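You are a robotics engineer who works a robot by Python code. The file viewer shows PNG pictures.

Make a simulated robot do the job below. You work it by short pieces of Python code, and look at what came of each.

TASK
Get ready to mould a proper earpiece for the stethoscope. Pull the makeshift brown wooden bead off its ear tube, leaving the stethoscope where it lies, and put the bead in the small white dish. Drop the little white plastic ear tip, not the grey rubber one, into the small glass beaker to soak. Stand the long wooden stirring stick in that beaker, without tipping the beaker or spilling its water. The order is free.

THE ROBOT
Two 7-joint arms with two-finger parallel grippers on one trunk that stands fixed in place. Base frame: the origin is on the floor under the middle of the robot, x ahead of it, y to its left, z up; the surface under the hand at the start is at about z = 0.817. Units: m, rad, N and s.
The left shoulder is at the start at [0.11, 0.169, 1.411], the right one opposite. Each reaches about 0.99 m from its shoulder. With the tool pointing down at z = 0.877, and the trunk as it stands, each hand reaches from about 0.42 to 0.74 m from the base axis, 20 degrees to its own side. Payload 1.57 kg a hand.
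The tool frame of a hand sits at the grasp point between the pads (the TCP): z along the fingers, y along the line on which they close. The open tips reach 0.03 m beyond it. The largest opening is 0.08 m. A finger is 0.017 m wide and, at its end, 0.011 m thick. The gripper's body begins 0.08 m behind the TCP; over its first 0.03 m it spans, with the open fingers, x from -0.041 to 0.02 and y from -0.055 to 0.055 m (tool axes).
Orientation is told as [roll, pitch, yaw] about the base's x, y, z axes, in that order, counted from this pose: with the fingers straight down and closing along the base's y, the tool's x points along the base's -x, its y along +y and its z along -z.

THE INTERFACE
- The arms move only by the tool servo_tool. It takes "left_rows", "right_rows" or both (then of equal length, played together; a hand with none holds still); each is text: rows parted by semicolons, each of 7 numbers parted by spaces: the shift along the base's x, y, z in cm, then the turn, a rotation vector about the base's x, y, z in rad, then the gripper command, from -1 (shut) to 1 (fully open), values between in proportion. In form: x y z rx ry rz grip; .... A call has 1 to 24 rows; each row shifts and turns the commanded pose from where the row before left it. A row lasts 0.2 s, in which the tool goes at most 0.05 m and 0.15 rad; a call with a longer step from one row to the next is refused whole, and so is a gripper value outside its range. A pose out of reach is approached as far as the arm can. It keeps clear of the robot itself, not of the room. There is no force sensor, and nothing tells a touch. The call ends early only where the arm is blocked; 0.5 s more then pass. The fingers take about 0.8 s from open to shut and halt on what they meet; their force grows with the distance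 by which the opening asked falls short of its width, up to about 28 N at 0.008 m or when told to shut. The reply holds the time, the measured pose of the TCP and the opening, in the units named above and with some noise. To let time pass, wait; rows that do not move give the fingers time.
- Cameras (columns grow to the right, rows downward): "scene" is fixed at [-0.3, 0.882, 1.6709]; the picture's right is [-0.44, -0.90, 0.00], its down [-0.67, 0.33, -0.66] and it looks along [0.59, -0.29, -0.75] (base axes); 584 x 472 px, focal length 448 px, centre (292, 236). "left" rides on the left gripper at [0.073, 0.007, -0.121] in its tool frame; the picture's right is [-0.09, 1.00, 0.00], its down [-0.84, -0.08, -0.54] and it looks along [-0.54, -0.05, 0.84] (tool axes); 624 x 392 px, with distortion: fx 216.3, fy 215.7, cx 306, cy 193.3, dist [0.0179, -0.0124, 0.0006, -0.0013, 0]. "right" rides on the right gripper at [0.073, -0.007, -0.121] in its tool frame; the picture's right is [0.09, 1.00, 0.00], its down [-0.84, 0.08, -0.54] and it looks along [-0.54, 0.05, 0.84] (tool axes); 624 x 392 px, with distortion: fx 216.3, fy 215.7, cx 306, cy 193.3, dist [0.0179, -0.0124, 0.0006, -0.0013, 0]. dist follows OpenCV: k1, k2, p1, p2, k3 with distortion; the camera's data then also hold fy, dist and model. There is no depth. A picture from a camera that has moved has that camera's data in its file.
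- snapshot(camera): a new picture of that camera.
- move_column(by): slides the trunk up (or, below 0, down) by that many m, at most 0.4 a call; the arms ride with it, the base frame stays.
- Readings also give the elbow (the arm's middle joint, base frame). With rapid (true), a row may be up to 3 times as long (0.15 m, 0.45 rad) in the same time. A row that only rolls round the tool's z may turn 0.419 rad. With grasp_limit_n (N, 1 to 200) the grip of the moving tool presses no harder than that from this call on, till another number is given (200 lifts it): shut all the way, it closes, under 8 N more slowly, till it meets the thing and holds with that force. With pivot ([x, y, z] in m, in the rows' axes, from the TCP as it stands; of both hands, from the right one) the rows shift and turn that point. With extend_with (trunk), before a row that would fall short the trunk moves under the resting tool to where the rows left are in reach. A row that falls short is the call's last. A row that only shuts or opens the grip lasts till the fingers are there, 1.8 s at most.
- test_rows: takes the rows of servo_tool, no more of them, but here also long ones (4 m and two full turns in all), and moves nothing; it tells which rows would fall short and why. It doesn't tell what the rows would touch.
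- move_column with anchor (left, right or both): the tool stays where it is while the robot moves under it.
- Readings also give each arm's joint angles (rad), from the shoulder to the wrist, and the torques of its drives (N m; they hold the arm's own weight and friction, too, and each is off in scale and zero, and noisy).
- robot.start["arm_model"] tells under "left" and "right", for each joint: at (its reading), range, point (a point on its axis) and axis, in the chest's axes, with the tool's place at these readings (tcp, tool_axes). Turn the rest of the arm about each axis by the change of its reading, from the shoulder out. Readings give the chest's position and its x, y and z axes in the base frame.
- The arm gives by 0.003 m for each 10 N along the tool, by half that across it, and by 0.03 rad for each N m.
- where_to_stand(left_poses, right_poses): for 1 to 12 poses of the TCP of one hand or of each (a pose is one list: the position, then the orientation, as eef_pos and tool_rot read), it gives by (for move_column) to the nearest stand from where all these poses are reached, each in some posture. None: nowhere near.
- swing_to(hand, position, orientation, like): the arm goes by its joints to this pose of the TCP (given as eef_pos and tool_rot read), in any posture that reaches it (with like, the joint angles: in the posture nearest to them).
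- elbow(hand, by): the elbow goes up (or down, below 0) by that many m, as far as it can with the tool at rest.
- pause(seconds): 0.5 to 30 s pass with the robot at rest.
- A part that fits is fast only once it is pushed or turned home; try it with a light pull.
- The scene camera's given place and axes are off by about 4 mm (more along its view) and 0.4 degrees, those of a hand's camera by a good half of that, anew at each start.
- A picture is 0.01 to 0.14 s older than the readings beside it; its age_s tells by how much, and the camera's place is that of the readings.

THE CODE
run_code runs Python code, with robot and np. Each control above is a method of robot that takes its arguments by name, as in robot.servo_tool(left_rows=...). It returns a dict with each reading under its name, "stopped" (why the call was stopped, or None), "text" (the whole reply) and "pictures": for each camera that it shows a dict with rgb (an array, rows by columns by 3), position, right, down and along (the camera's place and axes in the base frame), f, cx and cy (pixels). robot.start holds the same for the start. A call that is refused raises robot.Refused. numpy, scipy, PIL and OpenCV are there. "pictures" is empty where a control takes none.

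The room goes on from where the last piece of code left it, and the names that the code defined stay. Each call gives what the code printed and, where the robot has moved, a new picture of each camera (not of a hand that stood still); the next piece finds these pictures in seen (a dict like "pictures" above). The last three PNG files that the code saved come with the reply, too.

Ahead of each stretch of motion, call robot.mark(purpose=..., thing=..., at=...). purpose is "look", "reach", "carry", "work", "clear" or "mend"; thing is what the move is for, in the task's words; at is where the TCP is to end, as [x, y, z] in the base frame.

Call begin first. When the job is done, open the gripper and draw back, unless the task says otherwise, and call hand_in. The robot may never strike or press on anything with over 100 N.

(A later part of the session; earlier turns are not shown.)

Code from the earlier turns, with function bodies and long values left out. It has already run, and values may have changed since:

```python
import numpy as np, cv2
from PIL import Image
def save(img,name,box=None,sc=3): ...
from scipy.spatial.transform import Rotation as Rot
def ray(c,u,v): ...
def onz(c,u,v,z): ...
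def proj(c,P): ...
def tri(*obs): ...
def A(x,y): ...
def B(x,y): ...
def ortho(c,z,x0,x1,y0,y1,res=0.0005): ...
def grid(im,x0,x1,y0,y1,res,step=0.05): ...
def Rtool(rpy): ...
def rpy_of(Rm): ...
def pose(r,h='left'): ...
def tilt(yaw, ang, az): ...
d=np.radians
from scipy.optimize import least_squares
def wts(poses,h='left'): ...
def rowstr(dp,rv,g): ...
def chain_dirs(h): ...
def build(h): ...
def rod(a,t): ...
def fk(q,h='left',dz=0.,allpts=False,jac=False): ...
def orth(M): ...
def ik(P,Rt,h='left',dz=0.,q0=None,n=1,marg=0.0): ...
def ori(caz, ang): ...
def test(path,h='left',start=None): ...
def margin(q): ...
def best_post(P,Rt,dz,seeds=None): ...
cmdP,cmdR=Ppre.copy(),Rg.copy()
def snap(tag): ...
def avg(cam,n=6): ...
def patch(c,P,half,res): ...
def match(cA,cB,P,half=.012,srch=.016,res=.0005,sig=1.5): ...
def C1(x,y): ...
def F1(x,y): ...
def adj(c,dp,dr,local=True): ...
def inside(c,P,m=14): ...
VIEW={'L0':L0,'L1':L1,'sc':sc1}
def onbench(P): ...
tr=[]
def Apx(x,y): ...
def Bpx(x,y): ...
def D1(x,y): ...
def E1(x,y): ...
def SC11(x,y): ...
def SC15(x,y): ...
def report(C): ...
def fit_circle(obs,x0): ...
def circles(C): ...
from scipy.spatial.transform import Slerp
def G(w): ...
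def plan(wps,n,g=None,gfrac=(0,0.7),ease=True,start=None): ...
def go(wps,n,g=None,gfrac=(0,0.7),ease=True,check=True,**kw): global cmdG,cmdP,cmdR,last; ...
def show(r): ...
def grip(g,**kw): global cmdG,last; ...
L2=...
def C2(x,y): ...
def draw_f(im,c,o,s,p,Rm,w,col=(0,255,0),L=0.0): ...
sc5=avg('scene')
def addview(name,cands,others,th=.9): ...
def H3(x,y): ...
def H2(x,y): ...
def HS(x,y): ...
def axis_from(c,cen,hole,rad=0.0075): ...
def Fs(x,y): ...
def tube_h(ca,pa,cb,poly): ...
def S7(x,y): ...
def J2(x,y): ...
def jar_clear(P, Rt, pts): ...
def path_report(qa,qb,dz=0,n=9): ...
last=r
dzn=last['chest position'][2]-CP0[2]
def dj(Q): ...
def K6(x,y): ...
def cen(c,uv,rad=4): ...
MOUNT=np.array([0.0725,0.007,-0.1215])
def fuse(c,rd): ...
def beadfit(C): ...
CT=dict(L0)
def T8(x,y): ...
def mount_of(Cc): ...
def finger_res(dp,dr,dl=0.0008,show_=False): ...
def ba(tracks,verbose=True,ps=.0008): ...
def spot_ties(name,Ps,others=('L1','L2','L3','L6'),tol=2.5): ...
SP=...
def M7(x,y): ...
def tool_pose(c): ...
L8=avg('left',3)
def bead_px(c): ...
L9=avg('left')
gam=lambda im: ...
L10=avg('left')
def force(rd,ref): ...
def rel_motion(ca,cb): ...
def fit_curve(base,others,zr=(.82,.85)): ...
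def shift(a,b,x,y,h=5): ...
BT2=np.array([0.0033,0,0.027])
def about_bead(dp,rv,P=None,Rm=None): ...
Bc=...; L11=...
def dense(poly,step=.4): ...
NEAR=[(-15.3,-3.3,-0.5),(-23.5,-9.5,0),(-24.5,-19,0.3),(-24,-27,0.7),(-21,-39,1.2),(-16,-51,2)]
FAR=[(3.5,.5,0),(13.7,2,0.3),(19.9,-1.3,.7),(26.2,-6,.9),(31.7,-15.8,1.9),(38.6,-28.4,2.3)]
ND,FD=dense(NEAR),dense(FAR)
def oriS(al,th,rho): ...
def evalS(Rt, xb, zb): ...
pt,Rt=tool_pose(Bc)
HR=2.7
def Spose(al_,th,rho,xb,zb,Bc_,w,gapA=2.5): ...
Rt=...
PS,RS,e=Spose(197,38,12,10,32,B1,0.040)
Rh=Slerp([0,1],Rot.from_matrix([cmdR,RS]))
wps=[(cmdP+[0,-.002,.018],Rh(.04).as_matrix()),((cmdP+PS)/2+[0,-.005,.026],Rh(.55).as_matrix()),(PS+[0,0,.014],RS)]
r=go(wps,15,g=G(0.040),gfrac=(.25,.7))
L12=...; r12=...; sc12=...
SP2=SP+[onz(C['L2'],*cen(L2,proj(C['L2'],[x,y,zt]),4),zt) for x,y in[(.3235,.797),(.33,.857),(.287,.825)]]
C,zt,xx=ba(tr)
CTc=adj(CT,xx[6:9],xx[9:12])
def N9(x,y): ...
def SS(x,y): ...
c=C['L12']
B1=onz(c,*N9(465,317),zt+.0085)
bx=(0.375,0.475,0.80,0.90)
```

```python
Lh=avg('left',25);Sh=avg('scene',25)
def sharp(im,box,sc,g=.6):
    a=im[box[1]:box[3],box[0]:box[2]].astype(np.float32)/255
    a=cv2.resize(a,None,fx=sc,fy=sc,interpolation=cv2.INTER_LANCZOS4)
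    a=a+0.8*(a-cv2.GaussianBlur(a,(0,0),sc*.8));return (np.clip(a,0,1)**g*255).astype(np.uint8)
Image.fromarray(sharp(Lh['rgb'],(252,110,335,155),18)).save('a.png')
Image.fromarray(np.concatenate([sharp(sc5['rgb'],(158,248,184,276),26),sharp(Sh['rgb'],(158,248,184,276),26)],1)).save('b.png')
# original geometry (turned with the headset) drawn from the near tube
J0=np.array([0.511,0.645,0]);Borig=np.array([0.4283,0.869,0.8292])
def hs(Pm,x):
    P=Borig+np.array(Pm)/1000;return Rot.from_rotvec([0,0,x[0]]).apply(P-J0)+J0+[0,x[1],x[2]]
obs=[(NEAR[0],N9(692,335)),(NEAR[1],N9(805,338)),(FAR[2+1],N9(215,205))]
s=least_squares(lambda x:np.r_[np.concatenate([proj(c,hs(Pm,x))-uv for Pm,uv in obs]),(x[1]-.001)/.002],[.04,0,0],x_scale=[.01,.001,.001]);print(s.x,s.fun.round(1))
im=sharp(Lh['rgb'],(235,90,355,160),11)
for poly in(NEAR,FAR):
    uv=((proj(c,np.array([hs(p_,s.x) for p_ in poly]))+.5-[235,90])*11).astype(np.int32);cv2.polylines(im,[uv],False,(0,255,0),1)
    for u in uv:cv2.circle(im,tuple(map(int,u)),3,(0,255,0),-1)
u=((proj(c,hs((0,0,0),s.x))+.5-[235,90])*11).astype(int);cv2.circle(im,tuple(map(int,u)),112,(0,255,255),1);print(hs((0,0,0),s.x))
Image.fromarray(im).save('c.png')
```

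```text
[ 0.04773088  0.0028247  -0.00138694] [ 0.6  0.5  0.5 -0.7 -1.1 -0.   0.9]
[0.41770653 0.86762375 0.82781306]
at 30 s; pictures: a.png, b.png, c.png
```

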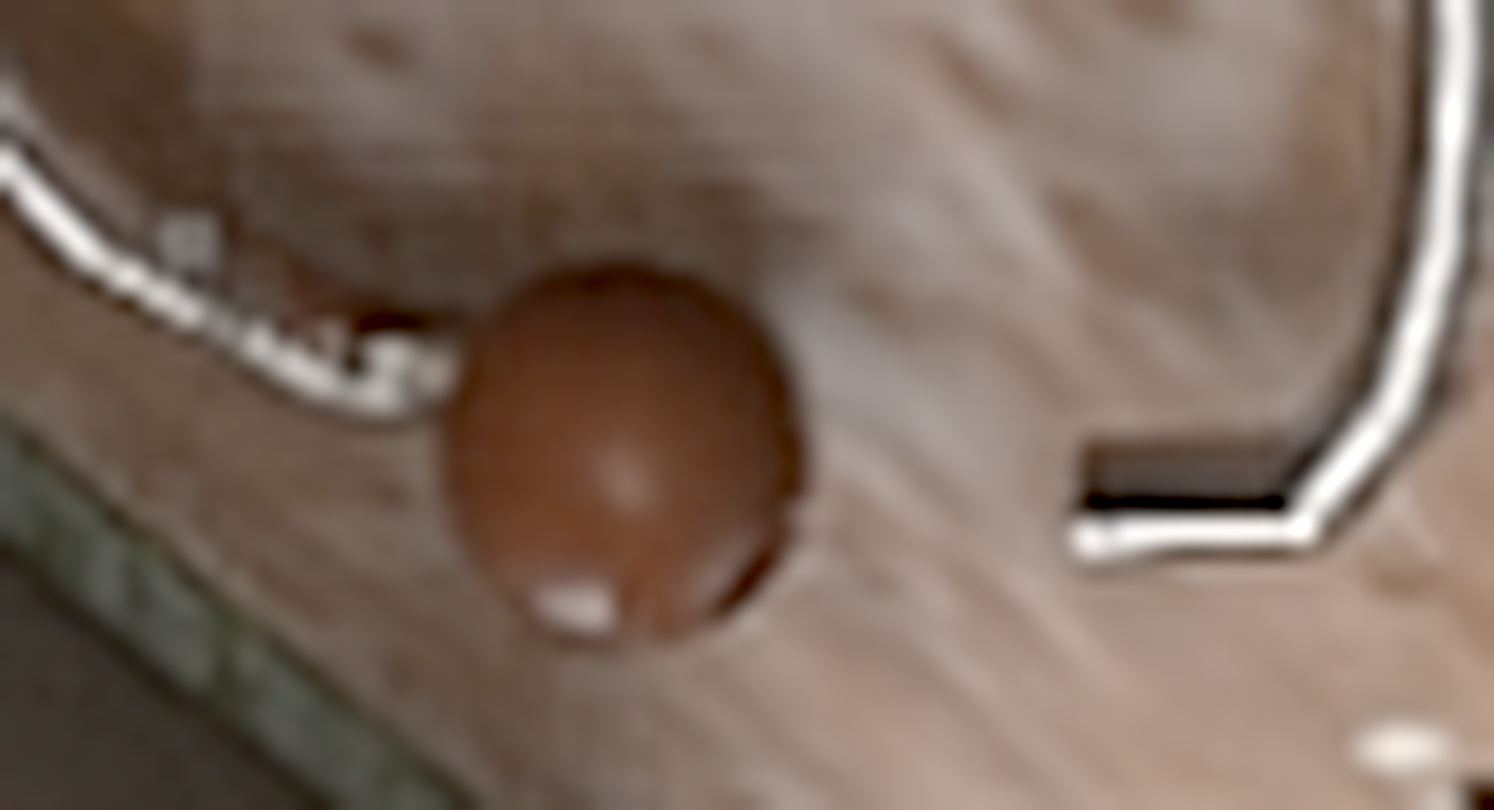

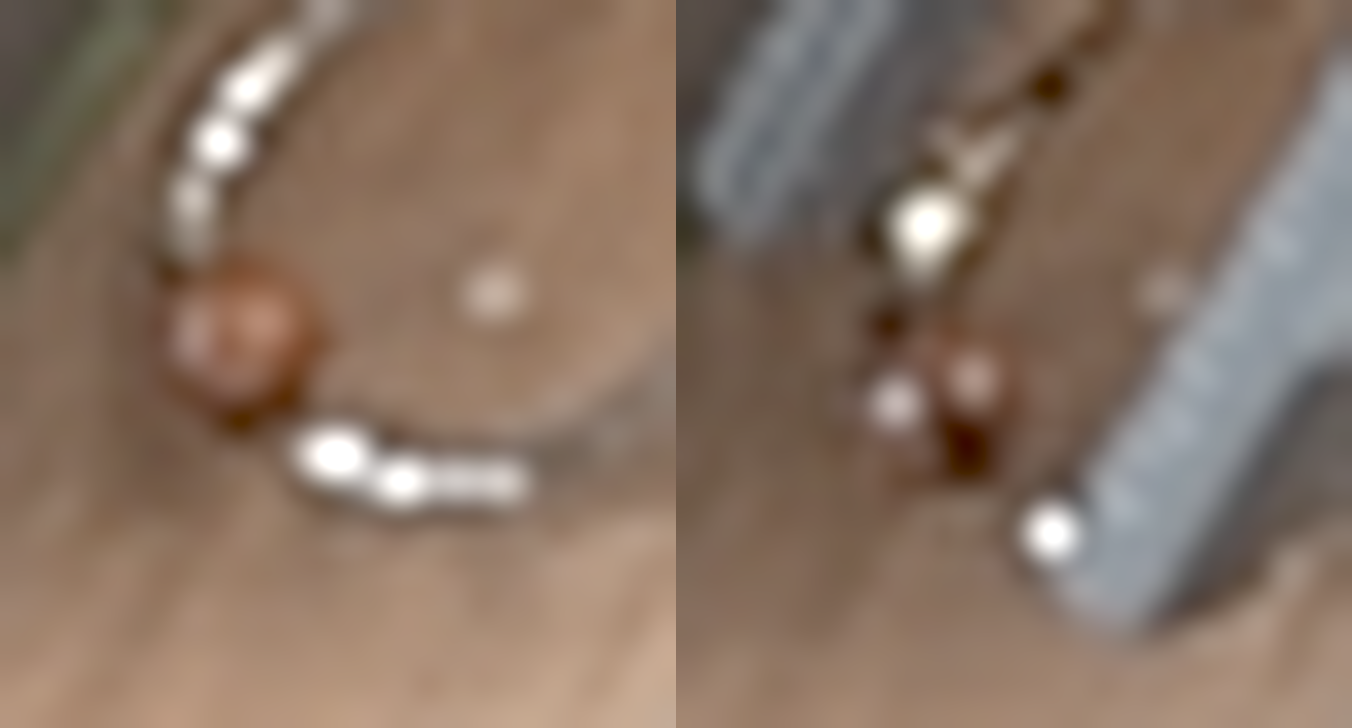

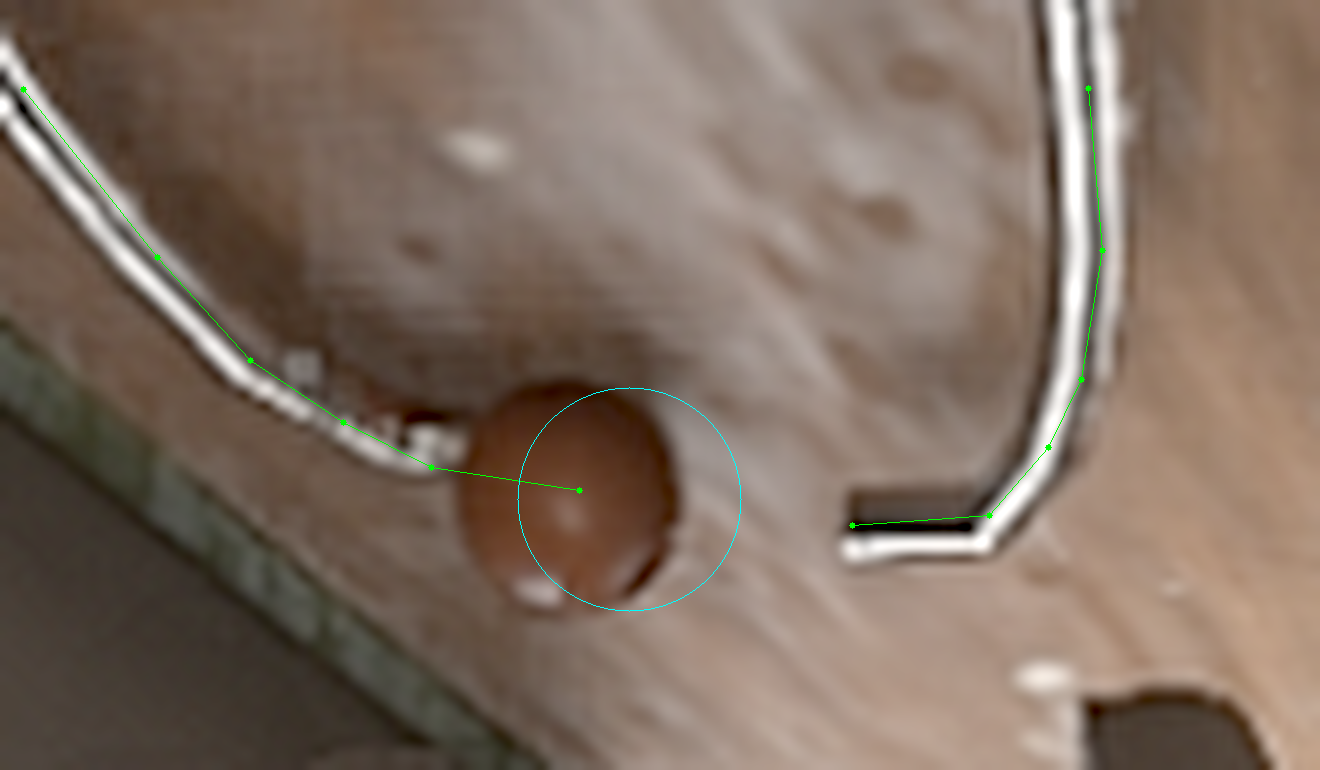

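```python
def stretch(im,box,sc,hi=90):
    a=im[box[1]:box[3],box[0]:box[2]].astype(np.float32)
    a=cv2.resize(a,None,fx=sc,fy=sc,interpolation=cv2.INTER_CUBIC)
    return (np.clip(a/hi,0,1)**.7*255).astype(np.uint8)
bxs=(285,143,325,183)
Image.fromarray(np.concatenate([np.concatenate([stretch(v['rgb'],bxs,16,60) for v in (L8,L9)],1),np.concatenate([stretch(v['rgb'],bxs,16,60) for v in (L10,L11)],1)])).save('a.png')
o,dc=ray(c,*N9(465,317));_,dh=ray(c,*N9(527,381));v=dh-dc;v/=np.linalg.norm(v);a=0.97*v-0.2*dc;print(a.round(2),np.degrees(np.arctan2(a[1],a[0])),np.degrees(np.arcsin(a[2])))
```

```text
[-0.83  0.03  0.55] 178.25276013460788 33.61851347288386
at 30 s; pictures: a.png
```

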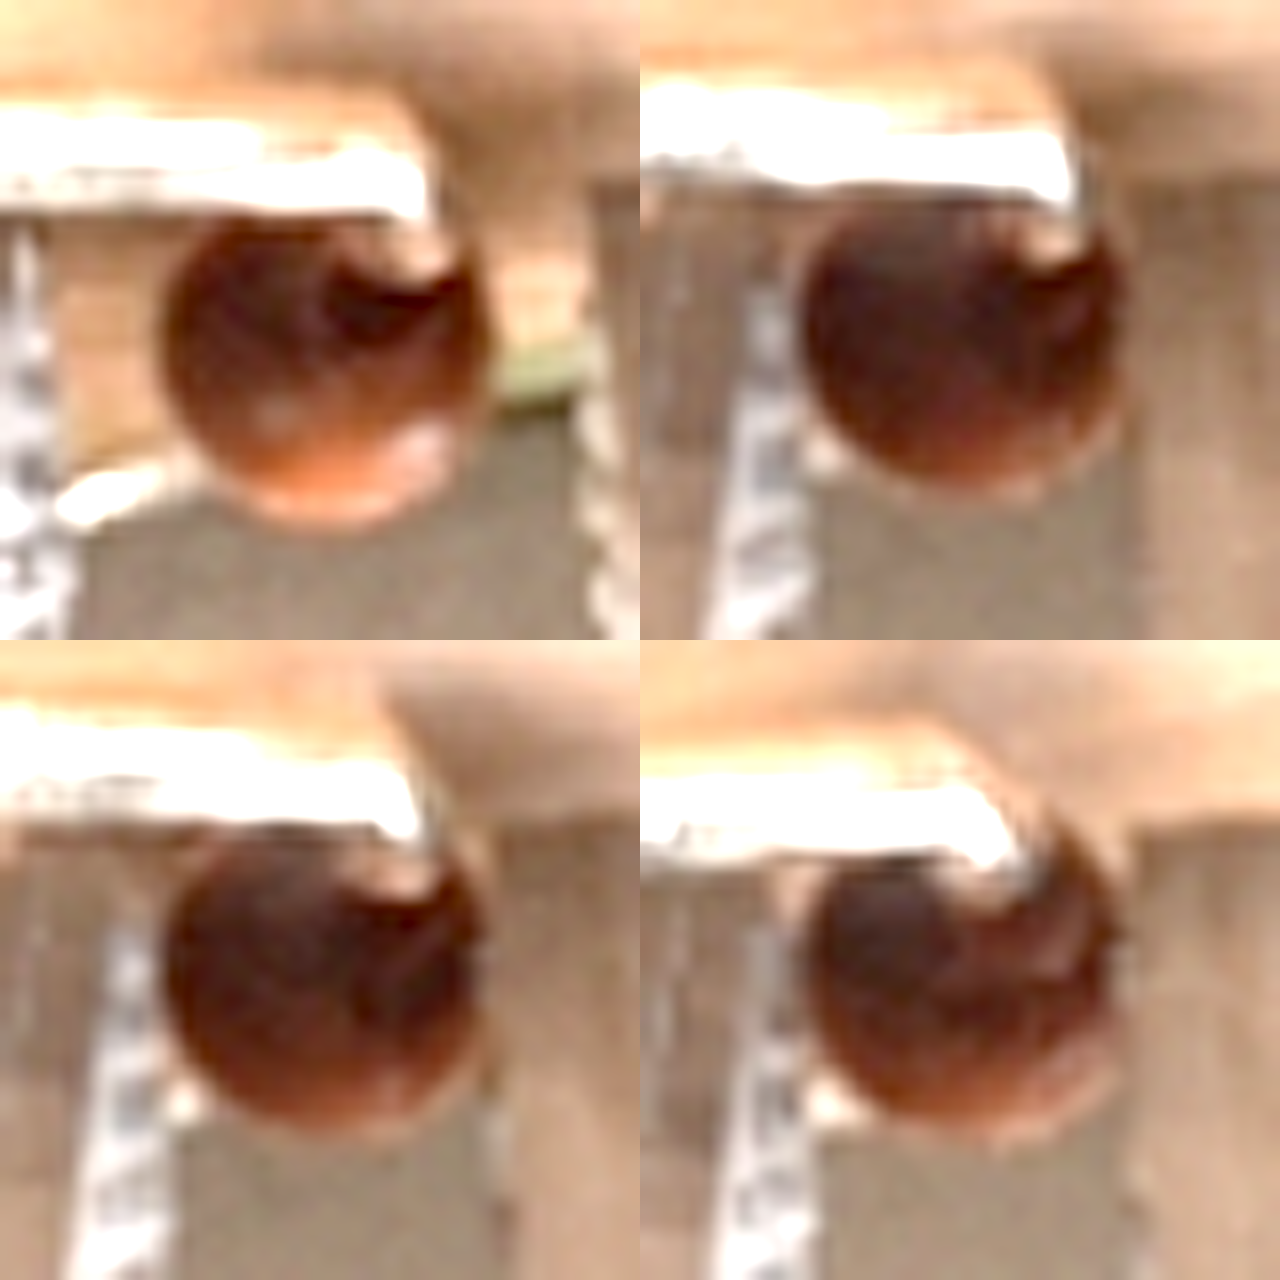

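```python
B1=onz(c,*N9(465,317),zt+.0081);print(B1,zt)
Rz=Rot.from_rotvec([0,0,d(HR)]).as_matrix()
def geom(h,push):
    # tubes at height h over the bead centre, from this picture; in the headset's first frame
    global ND,FD
    f=lambda p_,dh=0:(onz(c,*N9(*p_),B1[2]+(h+dh)/1000)-B1)*1000@Rz
    N=np.array([f((692,335),-1.5),f((805,338)),f((868,270),.3),f((890,120),1),f((890,0),1.5)])
    F=np.array([f((420,270),-1.5),f((372,268)),f((330,264)),f((215,200),.4),f((100,95),1)])
    sh_=push*np.array([np.cos(d(21)),np.sin(d(21)),0]);ND,FD=dense(N+sh_),dense(F+sh_);return N,F
print(geom(0,0)[0].round(1),geom(0,0)[1].round(1))
out=[]
for al_ in (191,194,197,200):
  for rho in (12,15,17):
    Rt=oriS(al_,38,rho)
    for xb in np.arange(6,14,1.):
        for zb in np.arange(30,36,.75):
            es=[]
            for h in(-1,1):
                for push in(0,8):
                    geom(h,push);es.append(evalS(Rt,xb,zb))
            if any(e is None for e in es):continue
            cA=min(e['cA'] for e in es);low=min(e['low'] for e in es)
            if cA>0.3 and low>0.8 and es[0]['sA']<5.2: out.append((max(e['devL'] for e in es)+abs(es[0]['azA']-17)*.5+es[0]['elA']*.3,al_,rho,xb,zb,cA,low,es[0]['azA'],es[0]['elA'],max(e['devL'] for e in es),es[0]['yA'],es[0]['yB']))
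for o in sorted(out)[:10]:print(np.round(o,1).tolist())
```

```text
[0.42179316 0.86857544 0.82840192] 0.8203019204714849
[[-18.9  -4.   -1.5]
 [-27.3 -10.2   0. ]
 [-28.9 -21.7   0.3]
 [-24.4 -39.4   1. ]
 [-20.5 -50.5   1.5]] [[  4.5  -2.8  -1.5]
 [  8.3  -3.6   0. ]
 [ 11.8  -2.6   0. ]
 [ 21.3  -7.9   0.4]
 [ 29.7 -18.2   1. ]]
[40.7, 194.0, 12.0, 10.0, 31.5, 4.0, 1.3, 16.1, 27.3, 32.1, -7.7, 31.3]
[43.9, 194.0, 12.0, 10.0, 32.2, 4.2, 1.8, 12.3, 31.7, 32.1, -7.5, 31.3]
[45.0, 197.0, 12.0, 11.0, 33.0, 5.5, 3.0, 18.2, 41.2, 32.0, -7.0, 31.6]
[45.3, 197.0, 12.0, 10.0, 31.5, 4.3, 1.1, 19.1, 27.3, 36.1, -7.7, 32.2]
[45.6, 197.0, 12.0, 11.0, 32.2, 5.3, 2.4, 22.2, 36.4, 32.0, -7.3, 31.6]
[46.0, 197.0, 12.0, 11.0, 31.5, 5.2, 1.8, 25.9, 31.8, 32.0, -7.4, 31.6]
[46.1, 194.0, 12.0, 9.0, 32.2, 3.2, 1.1, 6.0, 27.0, 32.5, -7.7, 31.8]
[46.3, 197.0, 12.0, 11.0, 30.8, 5.1, 1.2, 29.2, 27.2, 32.0, -7.6, 31.6]
[46.4, 197.0, 12.0, 10.0, 32.2, 4.4, 1.7, 15.3, 31.7, 36.1, -7.5, 32.2]
[46.6, 200.0, 12.0, 10.0, 32.2, 4.6, 1.4, 18.3, 31.7, 36.4, -7.5, 33.3]
at 30 s; pictures: none, as the robot has not moved
```

```python
pt,Rt=tool_pose(C['L12']);print('tool by camera',pt.round(4),cmdP.round(4))
wS=0.044
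btS=np.array([0.0103,-(wS/2+0.001)+0.0025+0.0075,0.0318])
sh_=B1-Rt@btS-pt;print('shift',sh_.round(4),'want px',proj(CTc,btS))
PS=cmdP+sh_
robot.mark(purpose='reach',thing='brown wooden bead',at=PS.round(3).tolist())
r=go([(cmdP+[sh_[0],sh_[1],sh_[2]*.45],RS),(PS,RS)],5,g=G(wS),gfrac=(0,.2))
if r:
    L13=avg('left');sc13=avg('scene',6);r13=r
    print(N9(465,317));Image.fromarray(sharp(L13['rgb'],(245,120,365,200),11)).save('a.png')
    save(gam(sc13['rgb']),'b.png',(150,235,210,295),14)
```

```text
tool by camera [0.4051 0.849  0.8728] [0.4046 0.8493 0.8724]
shift [ 0.0025  0.0022 -0.0164] want px [285.91033162 153.21063572]
t 31.8 stopped None pos [0.4076 0.8518 0.8543] err mm [ 0.5  0.3 -1.7] rot err [-0.001  0.003  0.   ] w 0.0442 
 q [1.047, 0.463, -0.023, 0.115, -0.422, -0.431, 0.981] tau [-1.01, 17.63, 0.18, 5.64, -0.82, 0.46, 0.06] chest [0.003, 0.0015, 1.135]
(286.1666666666667, 134.72222222222223)
at 32 s; pictures: scene, left, a.png, b.png
```

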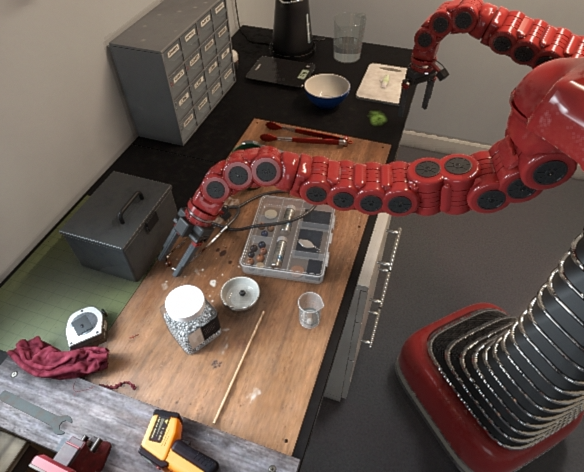

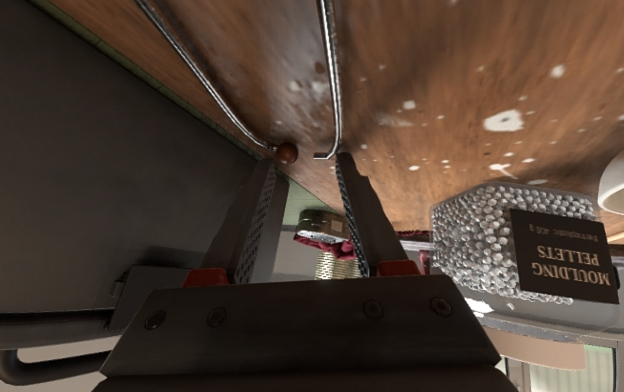

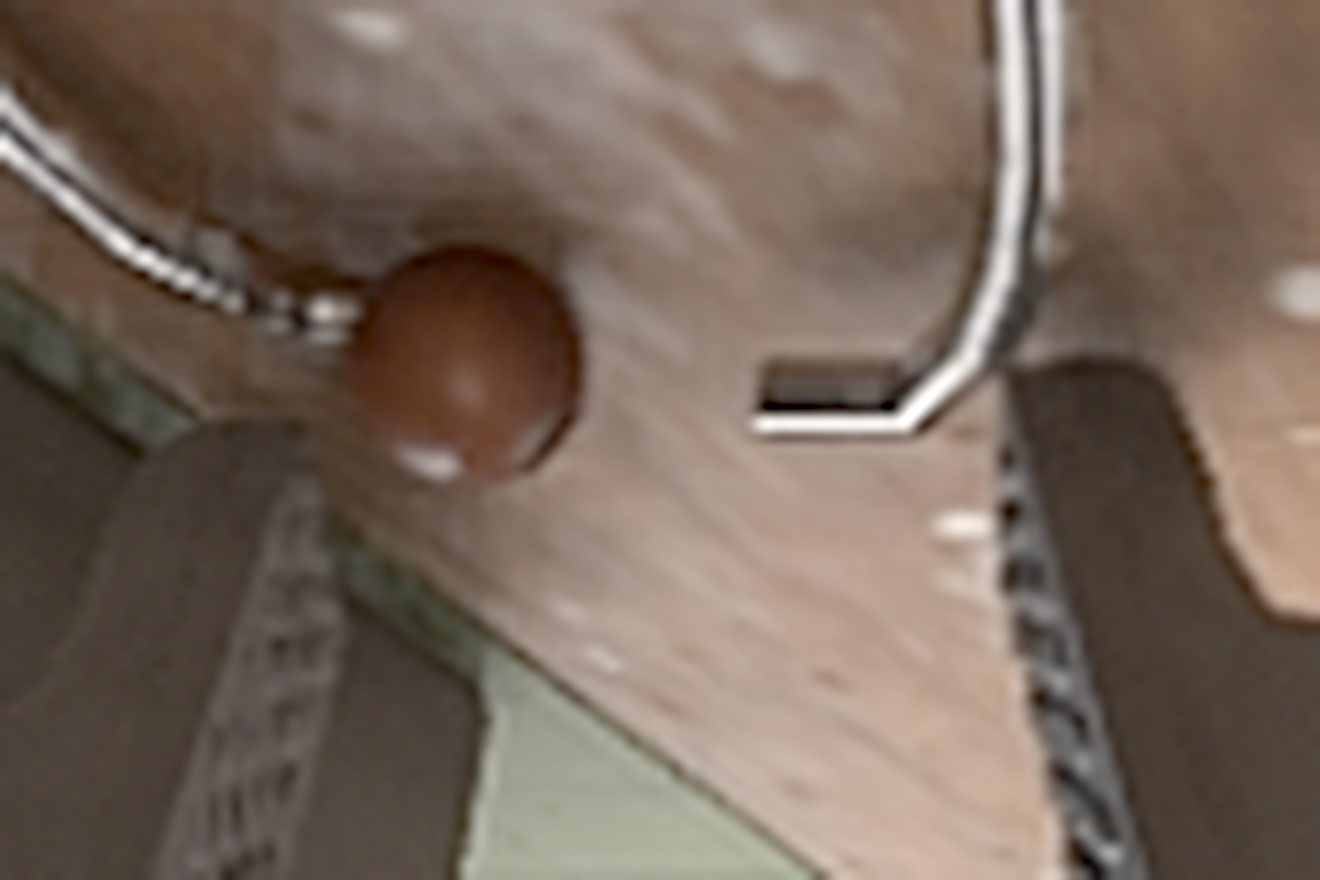

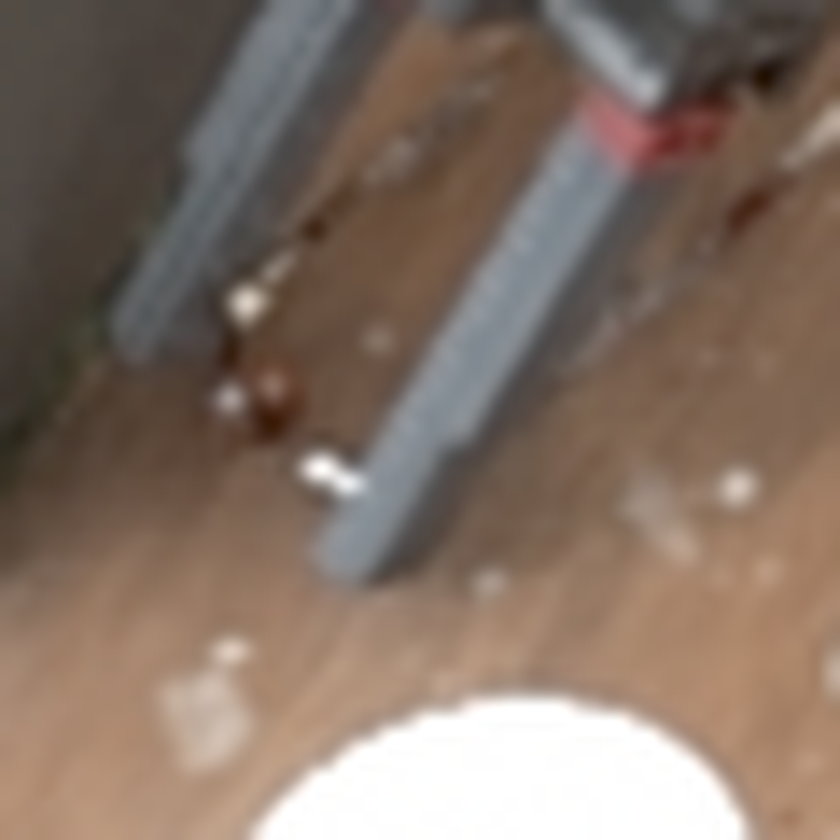

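```python
yv=RS[:,1]
robot.mark(purpose='work',thing='brown wooden bead',at=(cmdP-0.0045*yv).round(3).tolist())
rows=[rowstr(-0.0012*yv,[0,0,0],G(0.0395)),rowstr(-0.0017*yv,[0,0,0],G(0.036)),rowstr(-0.0016*yv,[0,0,0],G(0.0325)),rowstr([0,0,0],[0,0,0],G(0.029)),rowstr([0,0,0],[0,0,0],G(0.029))]
r=robot.servo_tool(left_rows=';'.join(rows),grasp_limit_n=12);last=r;cmdP=cmdP-0.0045*yv;cmdG=G(0.029);show(r)
L14=avg('left',10);sc14=avg('scene',6);r14=r
Image.fromarray(sharp(L14['rgb'],(245,120,365,200),11)).save('a.png')
save(gam(sc14['rgb']),'b.png',(150,235,210,295),14)
```

```text
t 33.2 stopped None pos [0.4115 0.854  0.8559] err mm [ 0.3  1.  -1. ] rot err [-0.003  0.006 -0.002] w 0.0285 
 q [1.04, 0.476, -0.019, 0.096, -0.426, -0.421, 0.998] tau [-0.54, 17.89, 0.07, 5.43, -0.75, 0.53, 0.05] chest [0.003, 0.0015, 1.135]
at 33 s; pictures: scene, left, a.png, b.png
```

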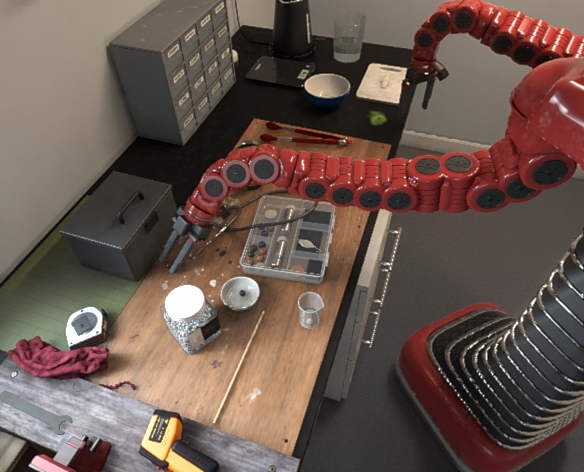

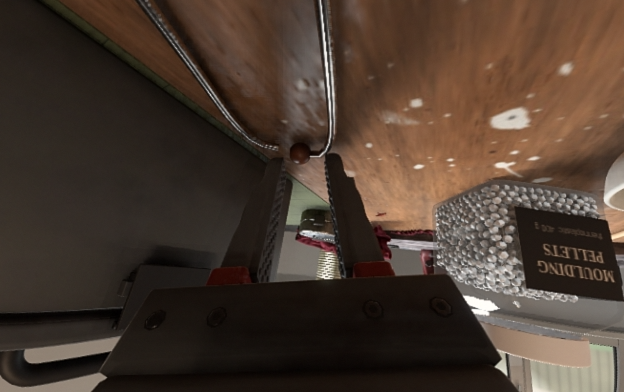

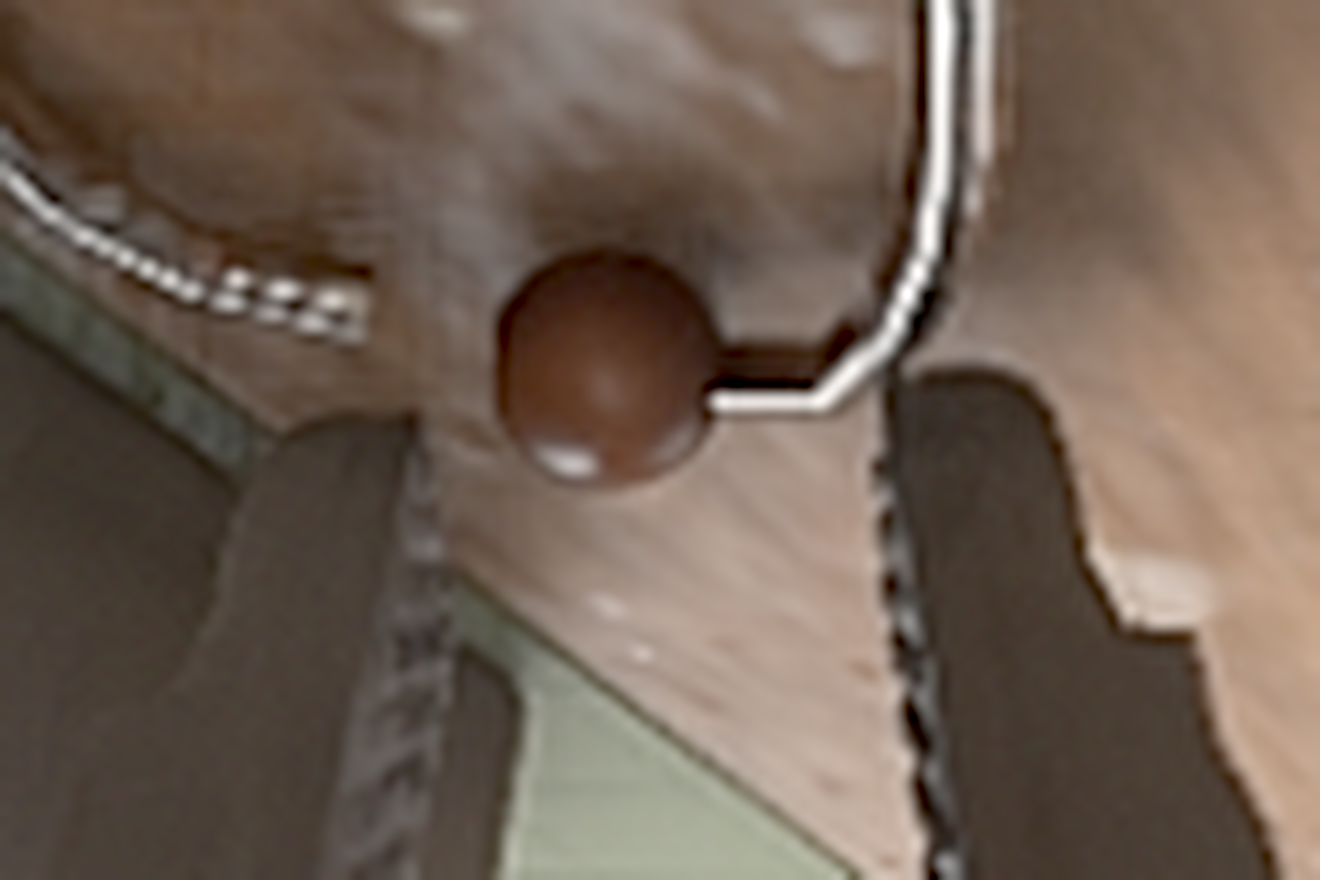

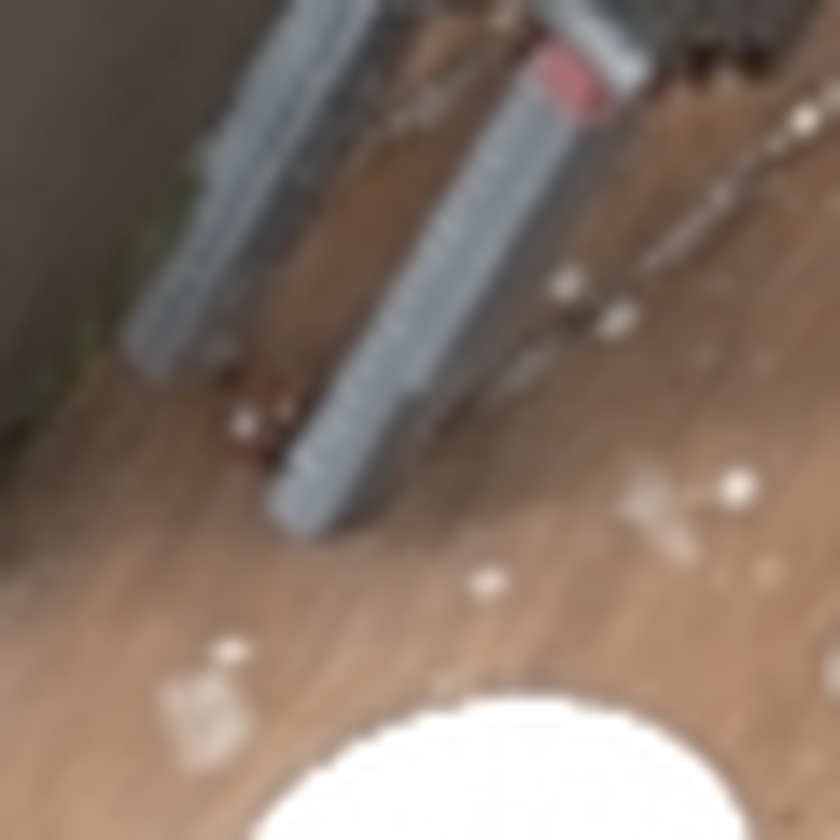

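```python
def N11(x,y): return (245+x/11-.5,120+y/11-.5)
def locate(name,img,rd):
    global C,zt,xx,CTc
    VIEW[name]=fuse(img,rd);X=adj(VIEW[name],xx[6:9],xx[9:12]);obs=[]
    for P in SP3:
        if not inside(X,P,10):continue
        q=proj(X,P)
        try:u=cen(img,q,6);u=cen(img,u,5)
        except Exception:continue
        if np.linalg.norm(u-q)<6:obs.append((P,u))
    P=np.array([o[0] for o in obs]);U=np.array([o[1] for o in obs])
    s=least_squares(lambda x:np.r_[((np.atleast_2d(proj(adj(X,x[:3],x[3:]),P))-U)/.5).ravel(),x[:3]/.0012,x[3:]/.0025],np.zeros(6),x_scale=.001,loss='cauchy',f_scale=2)
    print(name,len(obs),s.x.round(4),(s.fun[:-6]*.5).round(1));VIEW.pop(name);return adj(X,s.x[:3],s.x[3:])
SP3=[onz(C['L2'],*cen(L2,proj(C['L2'],[p_[0],p_[1],zt]),4),zt) for p_ in SP2 if p_[0]>0.3]
c14=locate('L14',L14,r14)
B2=onz(c14,*N11(607,368),zt+.0081);print('bead',B2,'far end',onz(c14,*N11(365,305),zt+.008),'near bend',onz(c14,*N11(822,378),zt+.0085))
Rb=tilt(d(42),d(41),d(42));BT=np.array([0.003,0,0.0256])
PbG=B2-Rb@BT
print('low corner',(PbG+Rb@[.0085,0,.03])[2]-zt,'cam',PbG+Rb@MOUNT,'jar',min(dj(PbG+Rb@[x,y,z]) for x in(-.041,.02) for y in(-.058,.058) for z in(-.08,-.13)))
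Ppre=PbG+[0,0,.013]-.005*Rb[:,2]
Rh=Slerp([0,1],Rot.from_matrix([cmdR,Rb]))
wps=[(cmdP+.002*yv+[0,0,.003],cmdR),(cmdP+.003*yv+[0,-.002,.018],Rh(.05).as_matrix()),((cmdP+Ppre)/2+[0,-.003,.017],Rh(.55).as_matrix()),(Ppre,Rb)]
print(test(wps+[(PbG,Rb),(PbG+[.007,.004,.001],Rb)],start=(cmdP,cmdR)))
```

```text
L14 6 [-0.0004  0.0004 -0.0006 -0.0013 -0.0006 -0.0002] [-0.3  0.3  0.7  0.2 -3.   3.8  0.1 -0.5 -0.3 -0.1  0.3  0.1]
bead [0.41685    0.86662177 0.82840192] far end [0.43308169 0.86712502 0.82830192] near bend [0.40406228 0.8596574  0.82880192]
low corner 0.001170953187571988 cam [0.30146828 0.77215103 0.8938236 ] jar 0.03172948297080434
every row is in reach
at 33 s; pictures: scene
```

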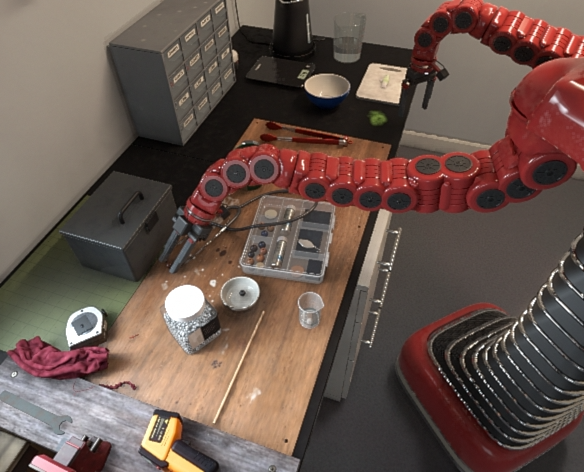

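```python
robot.mark(purpose='reach',thing='brown wooden bead',at=PbG.round(3).tolist())
r=go(wps,14,g=G(0.0245),gfrac=(.5,.55))
if r:
    L15=avg('left',8);sc15=avg('scene',6);r15=r
    Image.fromarray(sharp(L15['rgb'],(245,105,365,195),11)).save('a.png')
    save(gam(sc15['rgb']),'b.png',(145,205,245,305),10)
```

```text
t 36.6 stopped None pos [0.4048 0.8558 0.8673] err mm [1.2 1.1 0.8] rot err [-0.    -0.001 -0.004] w 0.0245 
 q [1.627, 0.476, -0.225, 0.087, 0.265, -0.382, -0.497] tau [-0.42, 17.12, -0.34, 3.51, 0.34, 0.72, 0.04] chest [0.0027, 0.0015, 1.143]
at 37 s; pictures: scene, left, a.png, b.png
```

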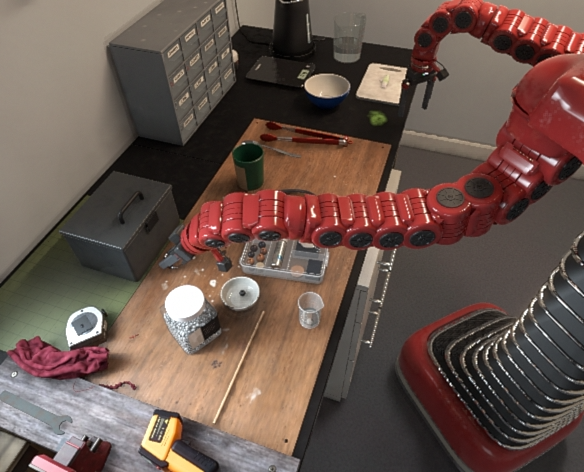

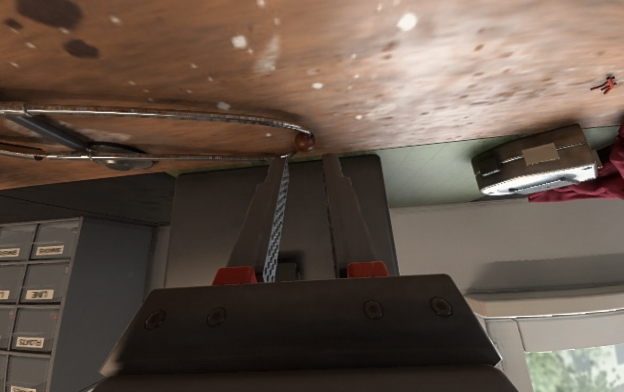

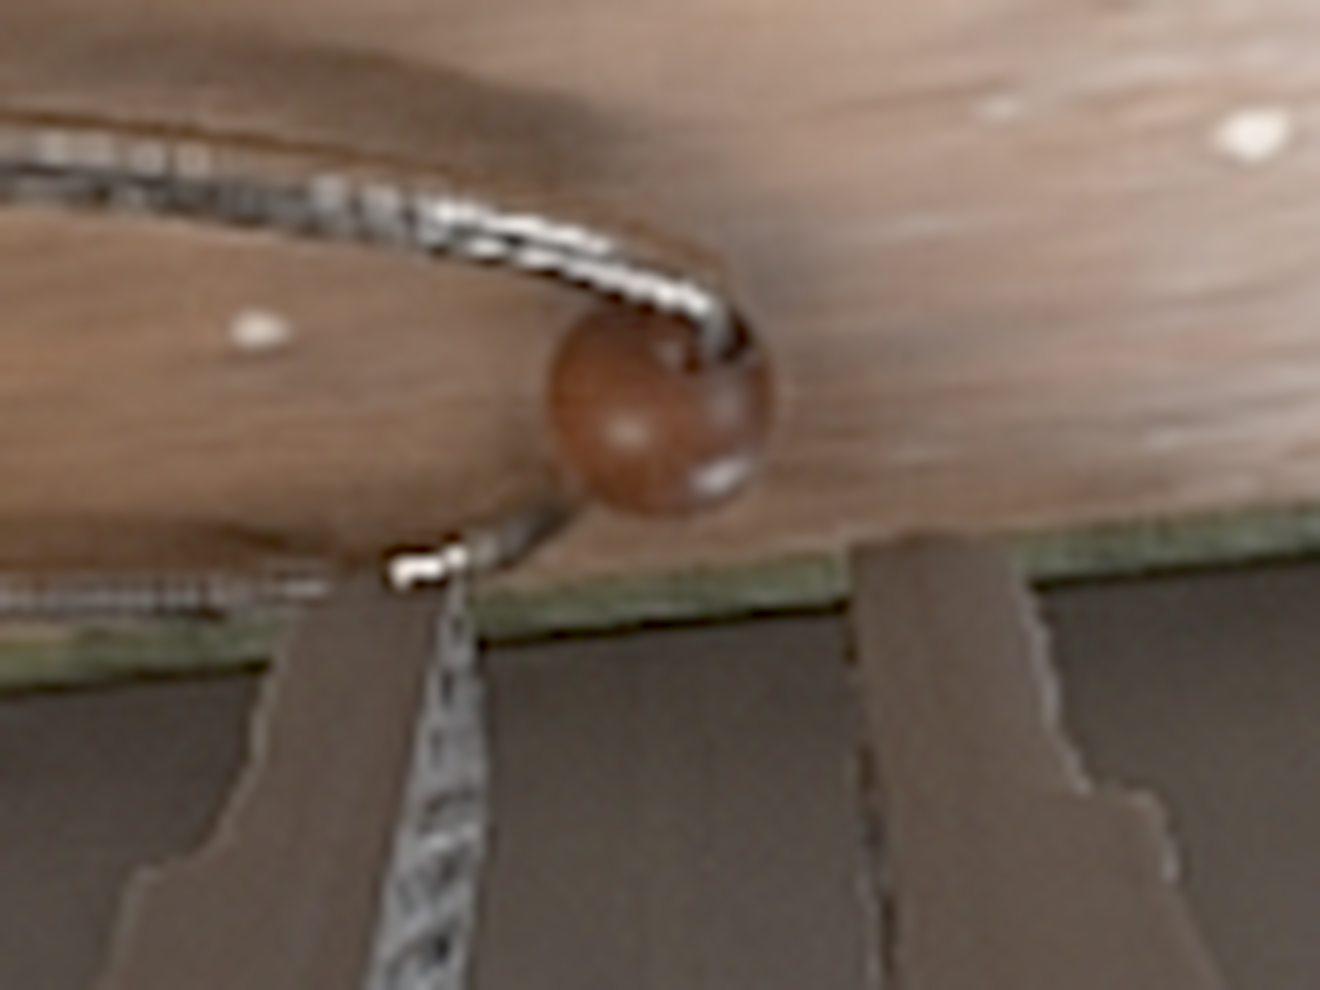

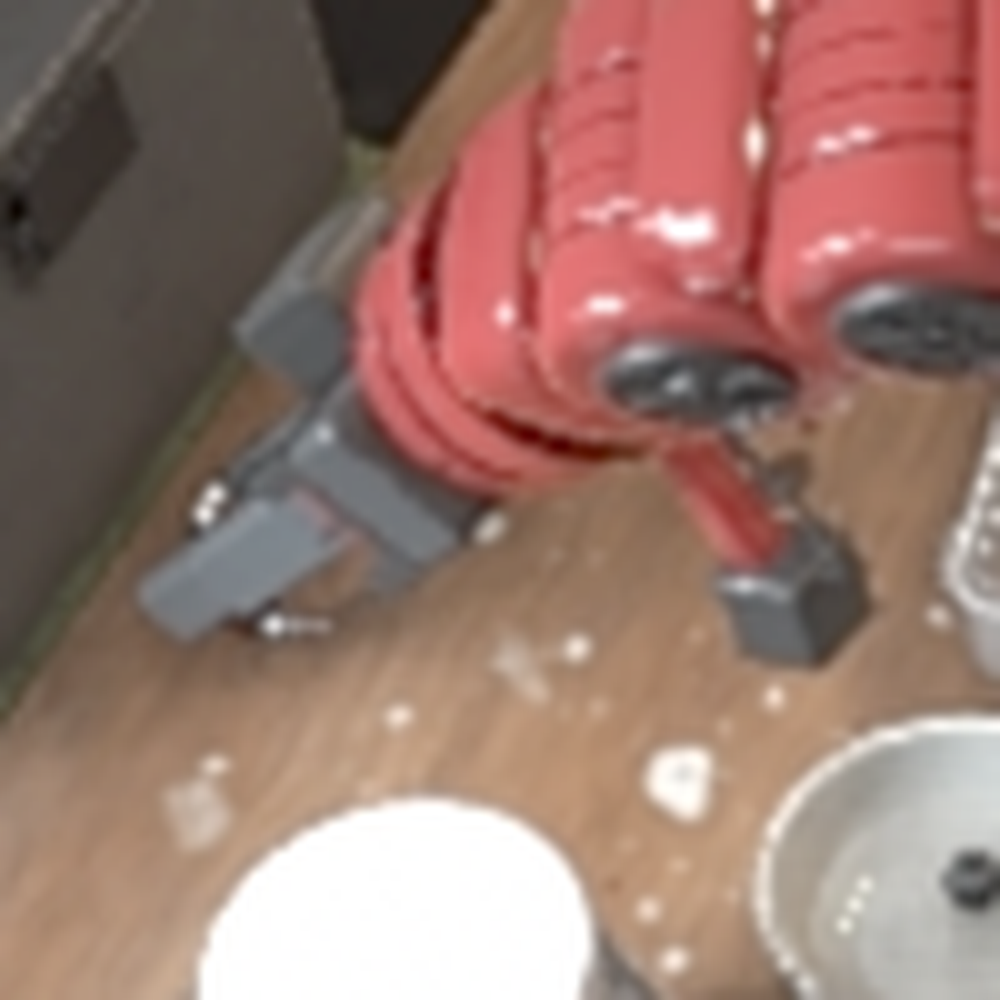

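```python
c15=locate('L15',L15,r15)
def N15(x,y): return (245+x/11-.5,105+y/11-.5)
Bt,e=tri((c15,*N15(663,403)),(c14,*N11(607,368)));print(Bt,e,onz(c15,*N15(663,403),zt+.0081),'dia',np.linalg.norm(Bt-c15['position'])*226/11/216)
pt,Rt=tool_pose(c15)
o,dd=ray(CTc,*N15(663,403));bt=o+dd*np.linalg.norm(Bt-c15['position'])
sh_=Rt@(bt-BT);print('tool',pt.round(4),'shift',sh_.round(4),'planned',(PbG-cmdP).round(4),'low corner',((pt+sh_+Rt@[.0085,0,.03])[2]-zt).round(4))
if np.linalg.norm(sh_-(PbG-cmdP))<0.004:
    sh_[2]+=0.0003
    PbG=cmdP+sh_
    r=go([(cmdP+[sh_[0]*.8,sh_[1]*.8,sh_[2]*.45],Rb),(PbG,Rb)],5)
    L16=avg('left',4);r16=r
    Image.fromarray(sharp(L16['rgb'],(245,120,365,200),11)).save('a.png');print('want',(proj(CTc,BT)+.5-[245,120])*11)
```

```text
L15 5 [ 0.0001  0.0001  0.0009 -0.0013  0.0015 -0.0008] [ 0.2  0.1  0.5  0.2  0.3  0.2 -0.1 -0.1 -1.  -3.1]
[0.4165 0.8686 0.8271] [0.0002, 0.0002] [0.41444415 0.86681269 0.82840192] dia 0.01601141017575168
tool [0.4059 0.8572 0.8675] shift [-0.0003  0.0015 -0.0193] planned [ 0.0024  0.0022 -0.0168] low corner -0.0003
t 38.0 stopped None pos [0.4033 0.8567 0.8491] err mm [0.  0.5 1.7] rot err [ 0.002 -0.002 -0.   ] w 0.0245 
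 q [1.613, 0.473, -0.213, 0.073, 0.279, -0.363, -0.527] tau [-1.23, 9.94, -0.72, 1.08, 0.27, -0.75, -0.06] chest [0.0027, 0.0013, 1.1417]
want [657.97468014 494.26525571]
at 38 s; pictures: scene, left, a.png
```

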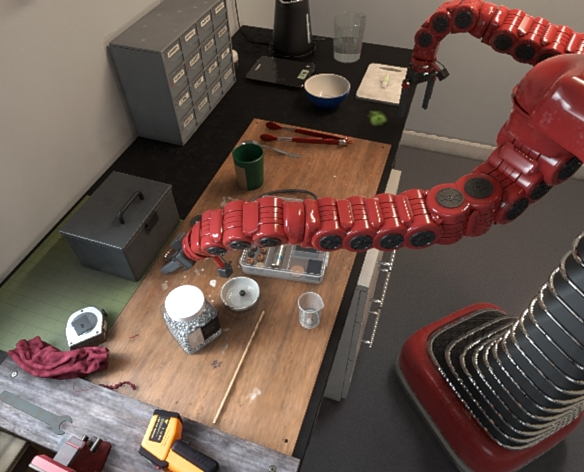

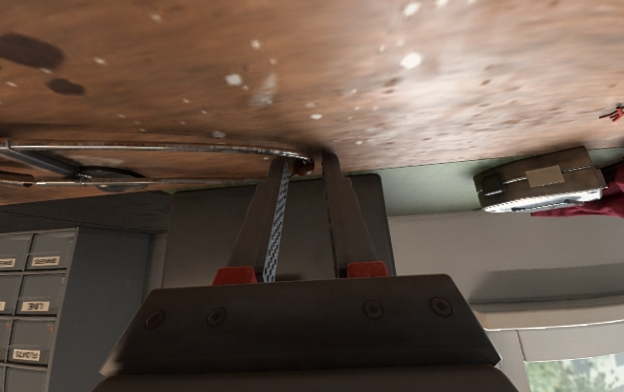

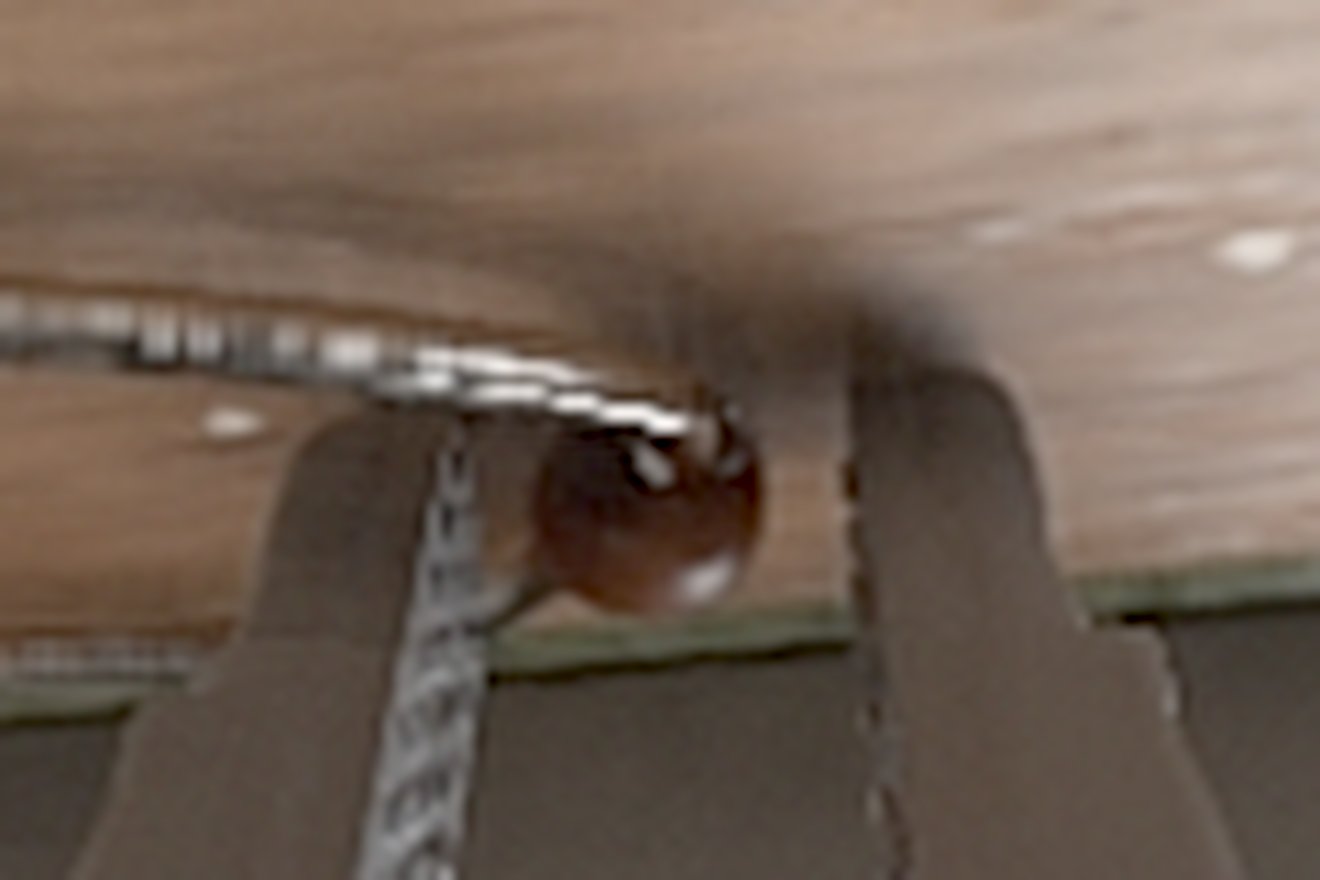

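```python
print(force(r16,np.array(r15['left_joint torques'])))
up=np.array([0,0,.0013])
r=robot.servo_tool(left_rows=rowstr(up,[0,0,0],cmdG)+';'+rowstr([0,0,0],[0,0,0],-1),grasp_limit_n=10);cmdP=cmdP+up;cmdG=-1;last=r;show(r)
L17=avg('left',4)
a1=sharp(L17['rgb'],(245,120,365,200),9)
if 0.012<r['left_grip_width']<0.018:
    u=np.array([np.cos(d(22)),np.sin(d(22)),0])
    robot.mark(purpose='work',thing='brown wooden bead',at=(cmdP+.006*u).round(3).tolist())
    r=go([(cmdP+.0055*u+[0,0,.0012],Rb)],3)
    L18=avg('left',6);sc18=avg('scene',6);r18=r
    a1=np.concatenate([a1,sharp(L18['rgb'],(245,120,365,200),9)])
    rel_motion(L17,L18)
Image.fromarray(a1).save('a.png')
```

```text
(array([-3. , -2.9, 10.6]), array([ 0.4, -1. , -0.1,  1.5,  0.5, -0.3, -0.1]))
t 39.6 stopped None pos [0.4043 0.8571 0.8479] err mm [ 1.   0.9 -0.8] rot err [-0.     0.    -0.002] w 0.0144 
 q [1.609, 0.476, -0.211, 0.07, 0.283, -0.361, -0.525] tau [-0.65, 13.6, 0.25, 5.28, 0.21, -0.08, 0.02] chest [0.003, 0.0017, 1.1416]
t 40.7 stopped None pos [0.4096 0.858  0.8494] err mm [ 1.2 -0.3 -0.5] rot err [-0.004  0.001 -0.001] w 0.0144 
 q [1.587, 0.49, -0.201, 0.051, 0.304, -0.349, -0.532] tau [-1.32, 16.48, -0.17, 6.1, 0.38, 0.56, 0.07] chest [0.0033, 0.0016, 1.1427]
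tip moved mm [5.16 1.51 0.83] turn [-0.0021  0.0007  0.0013] res 0.29
at 41 s; pictures: scene, left, a.png
```

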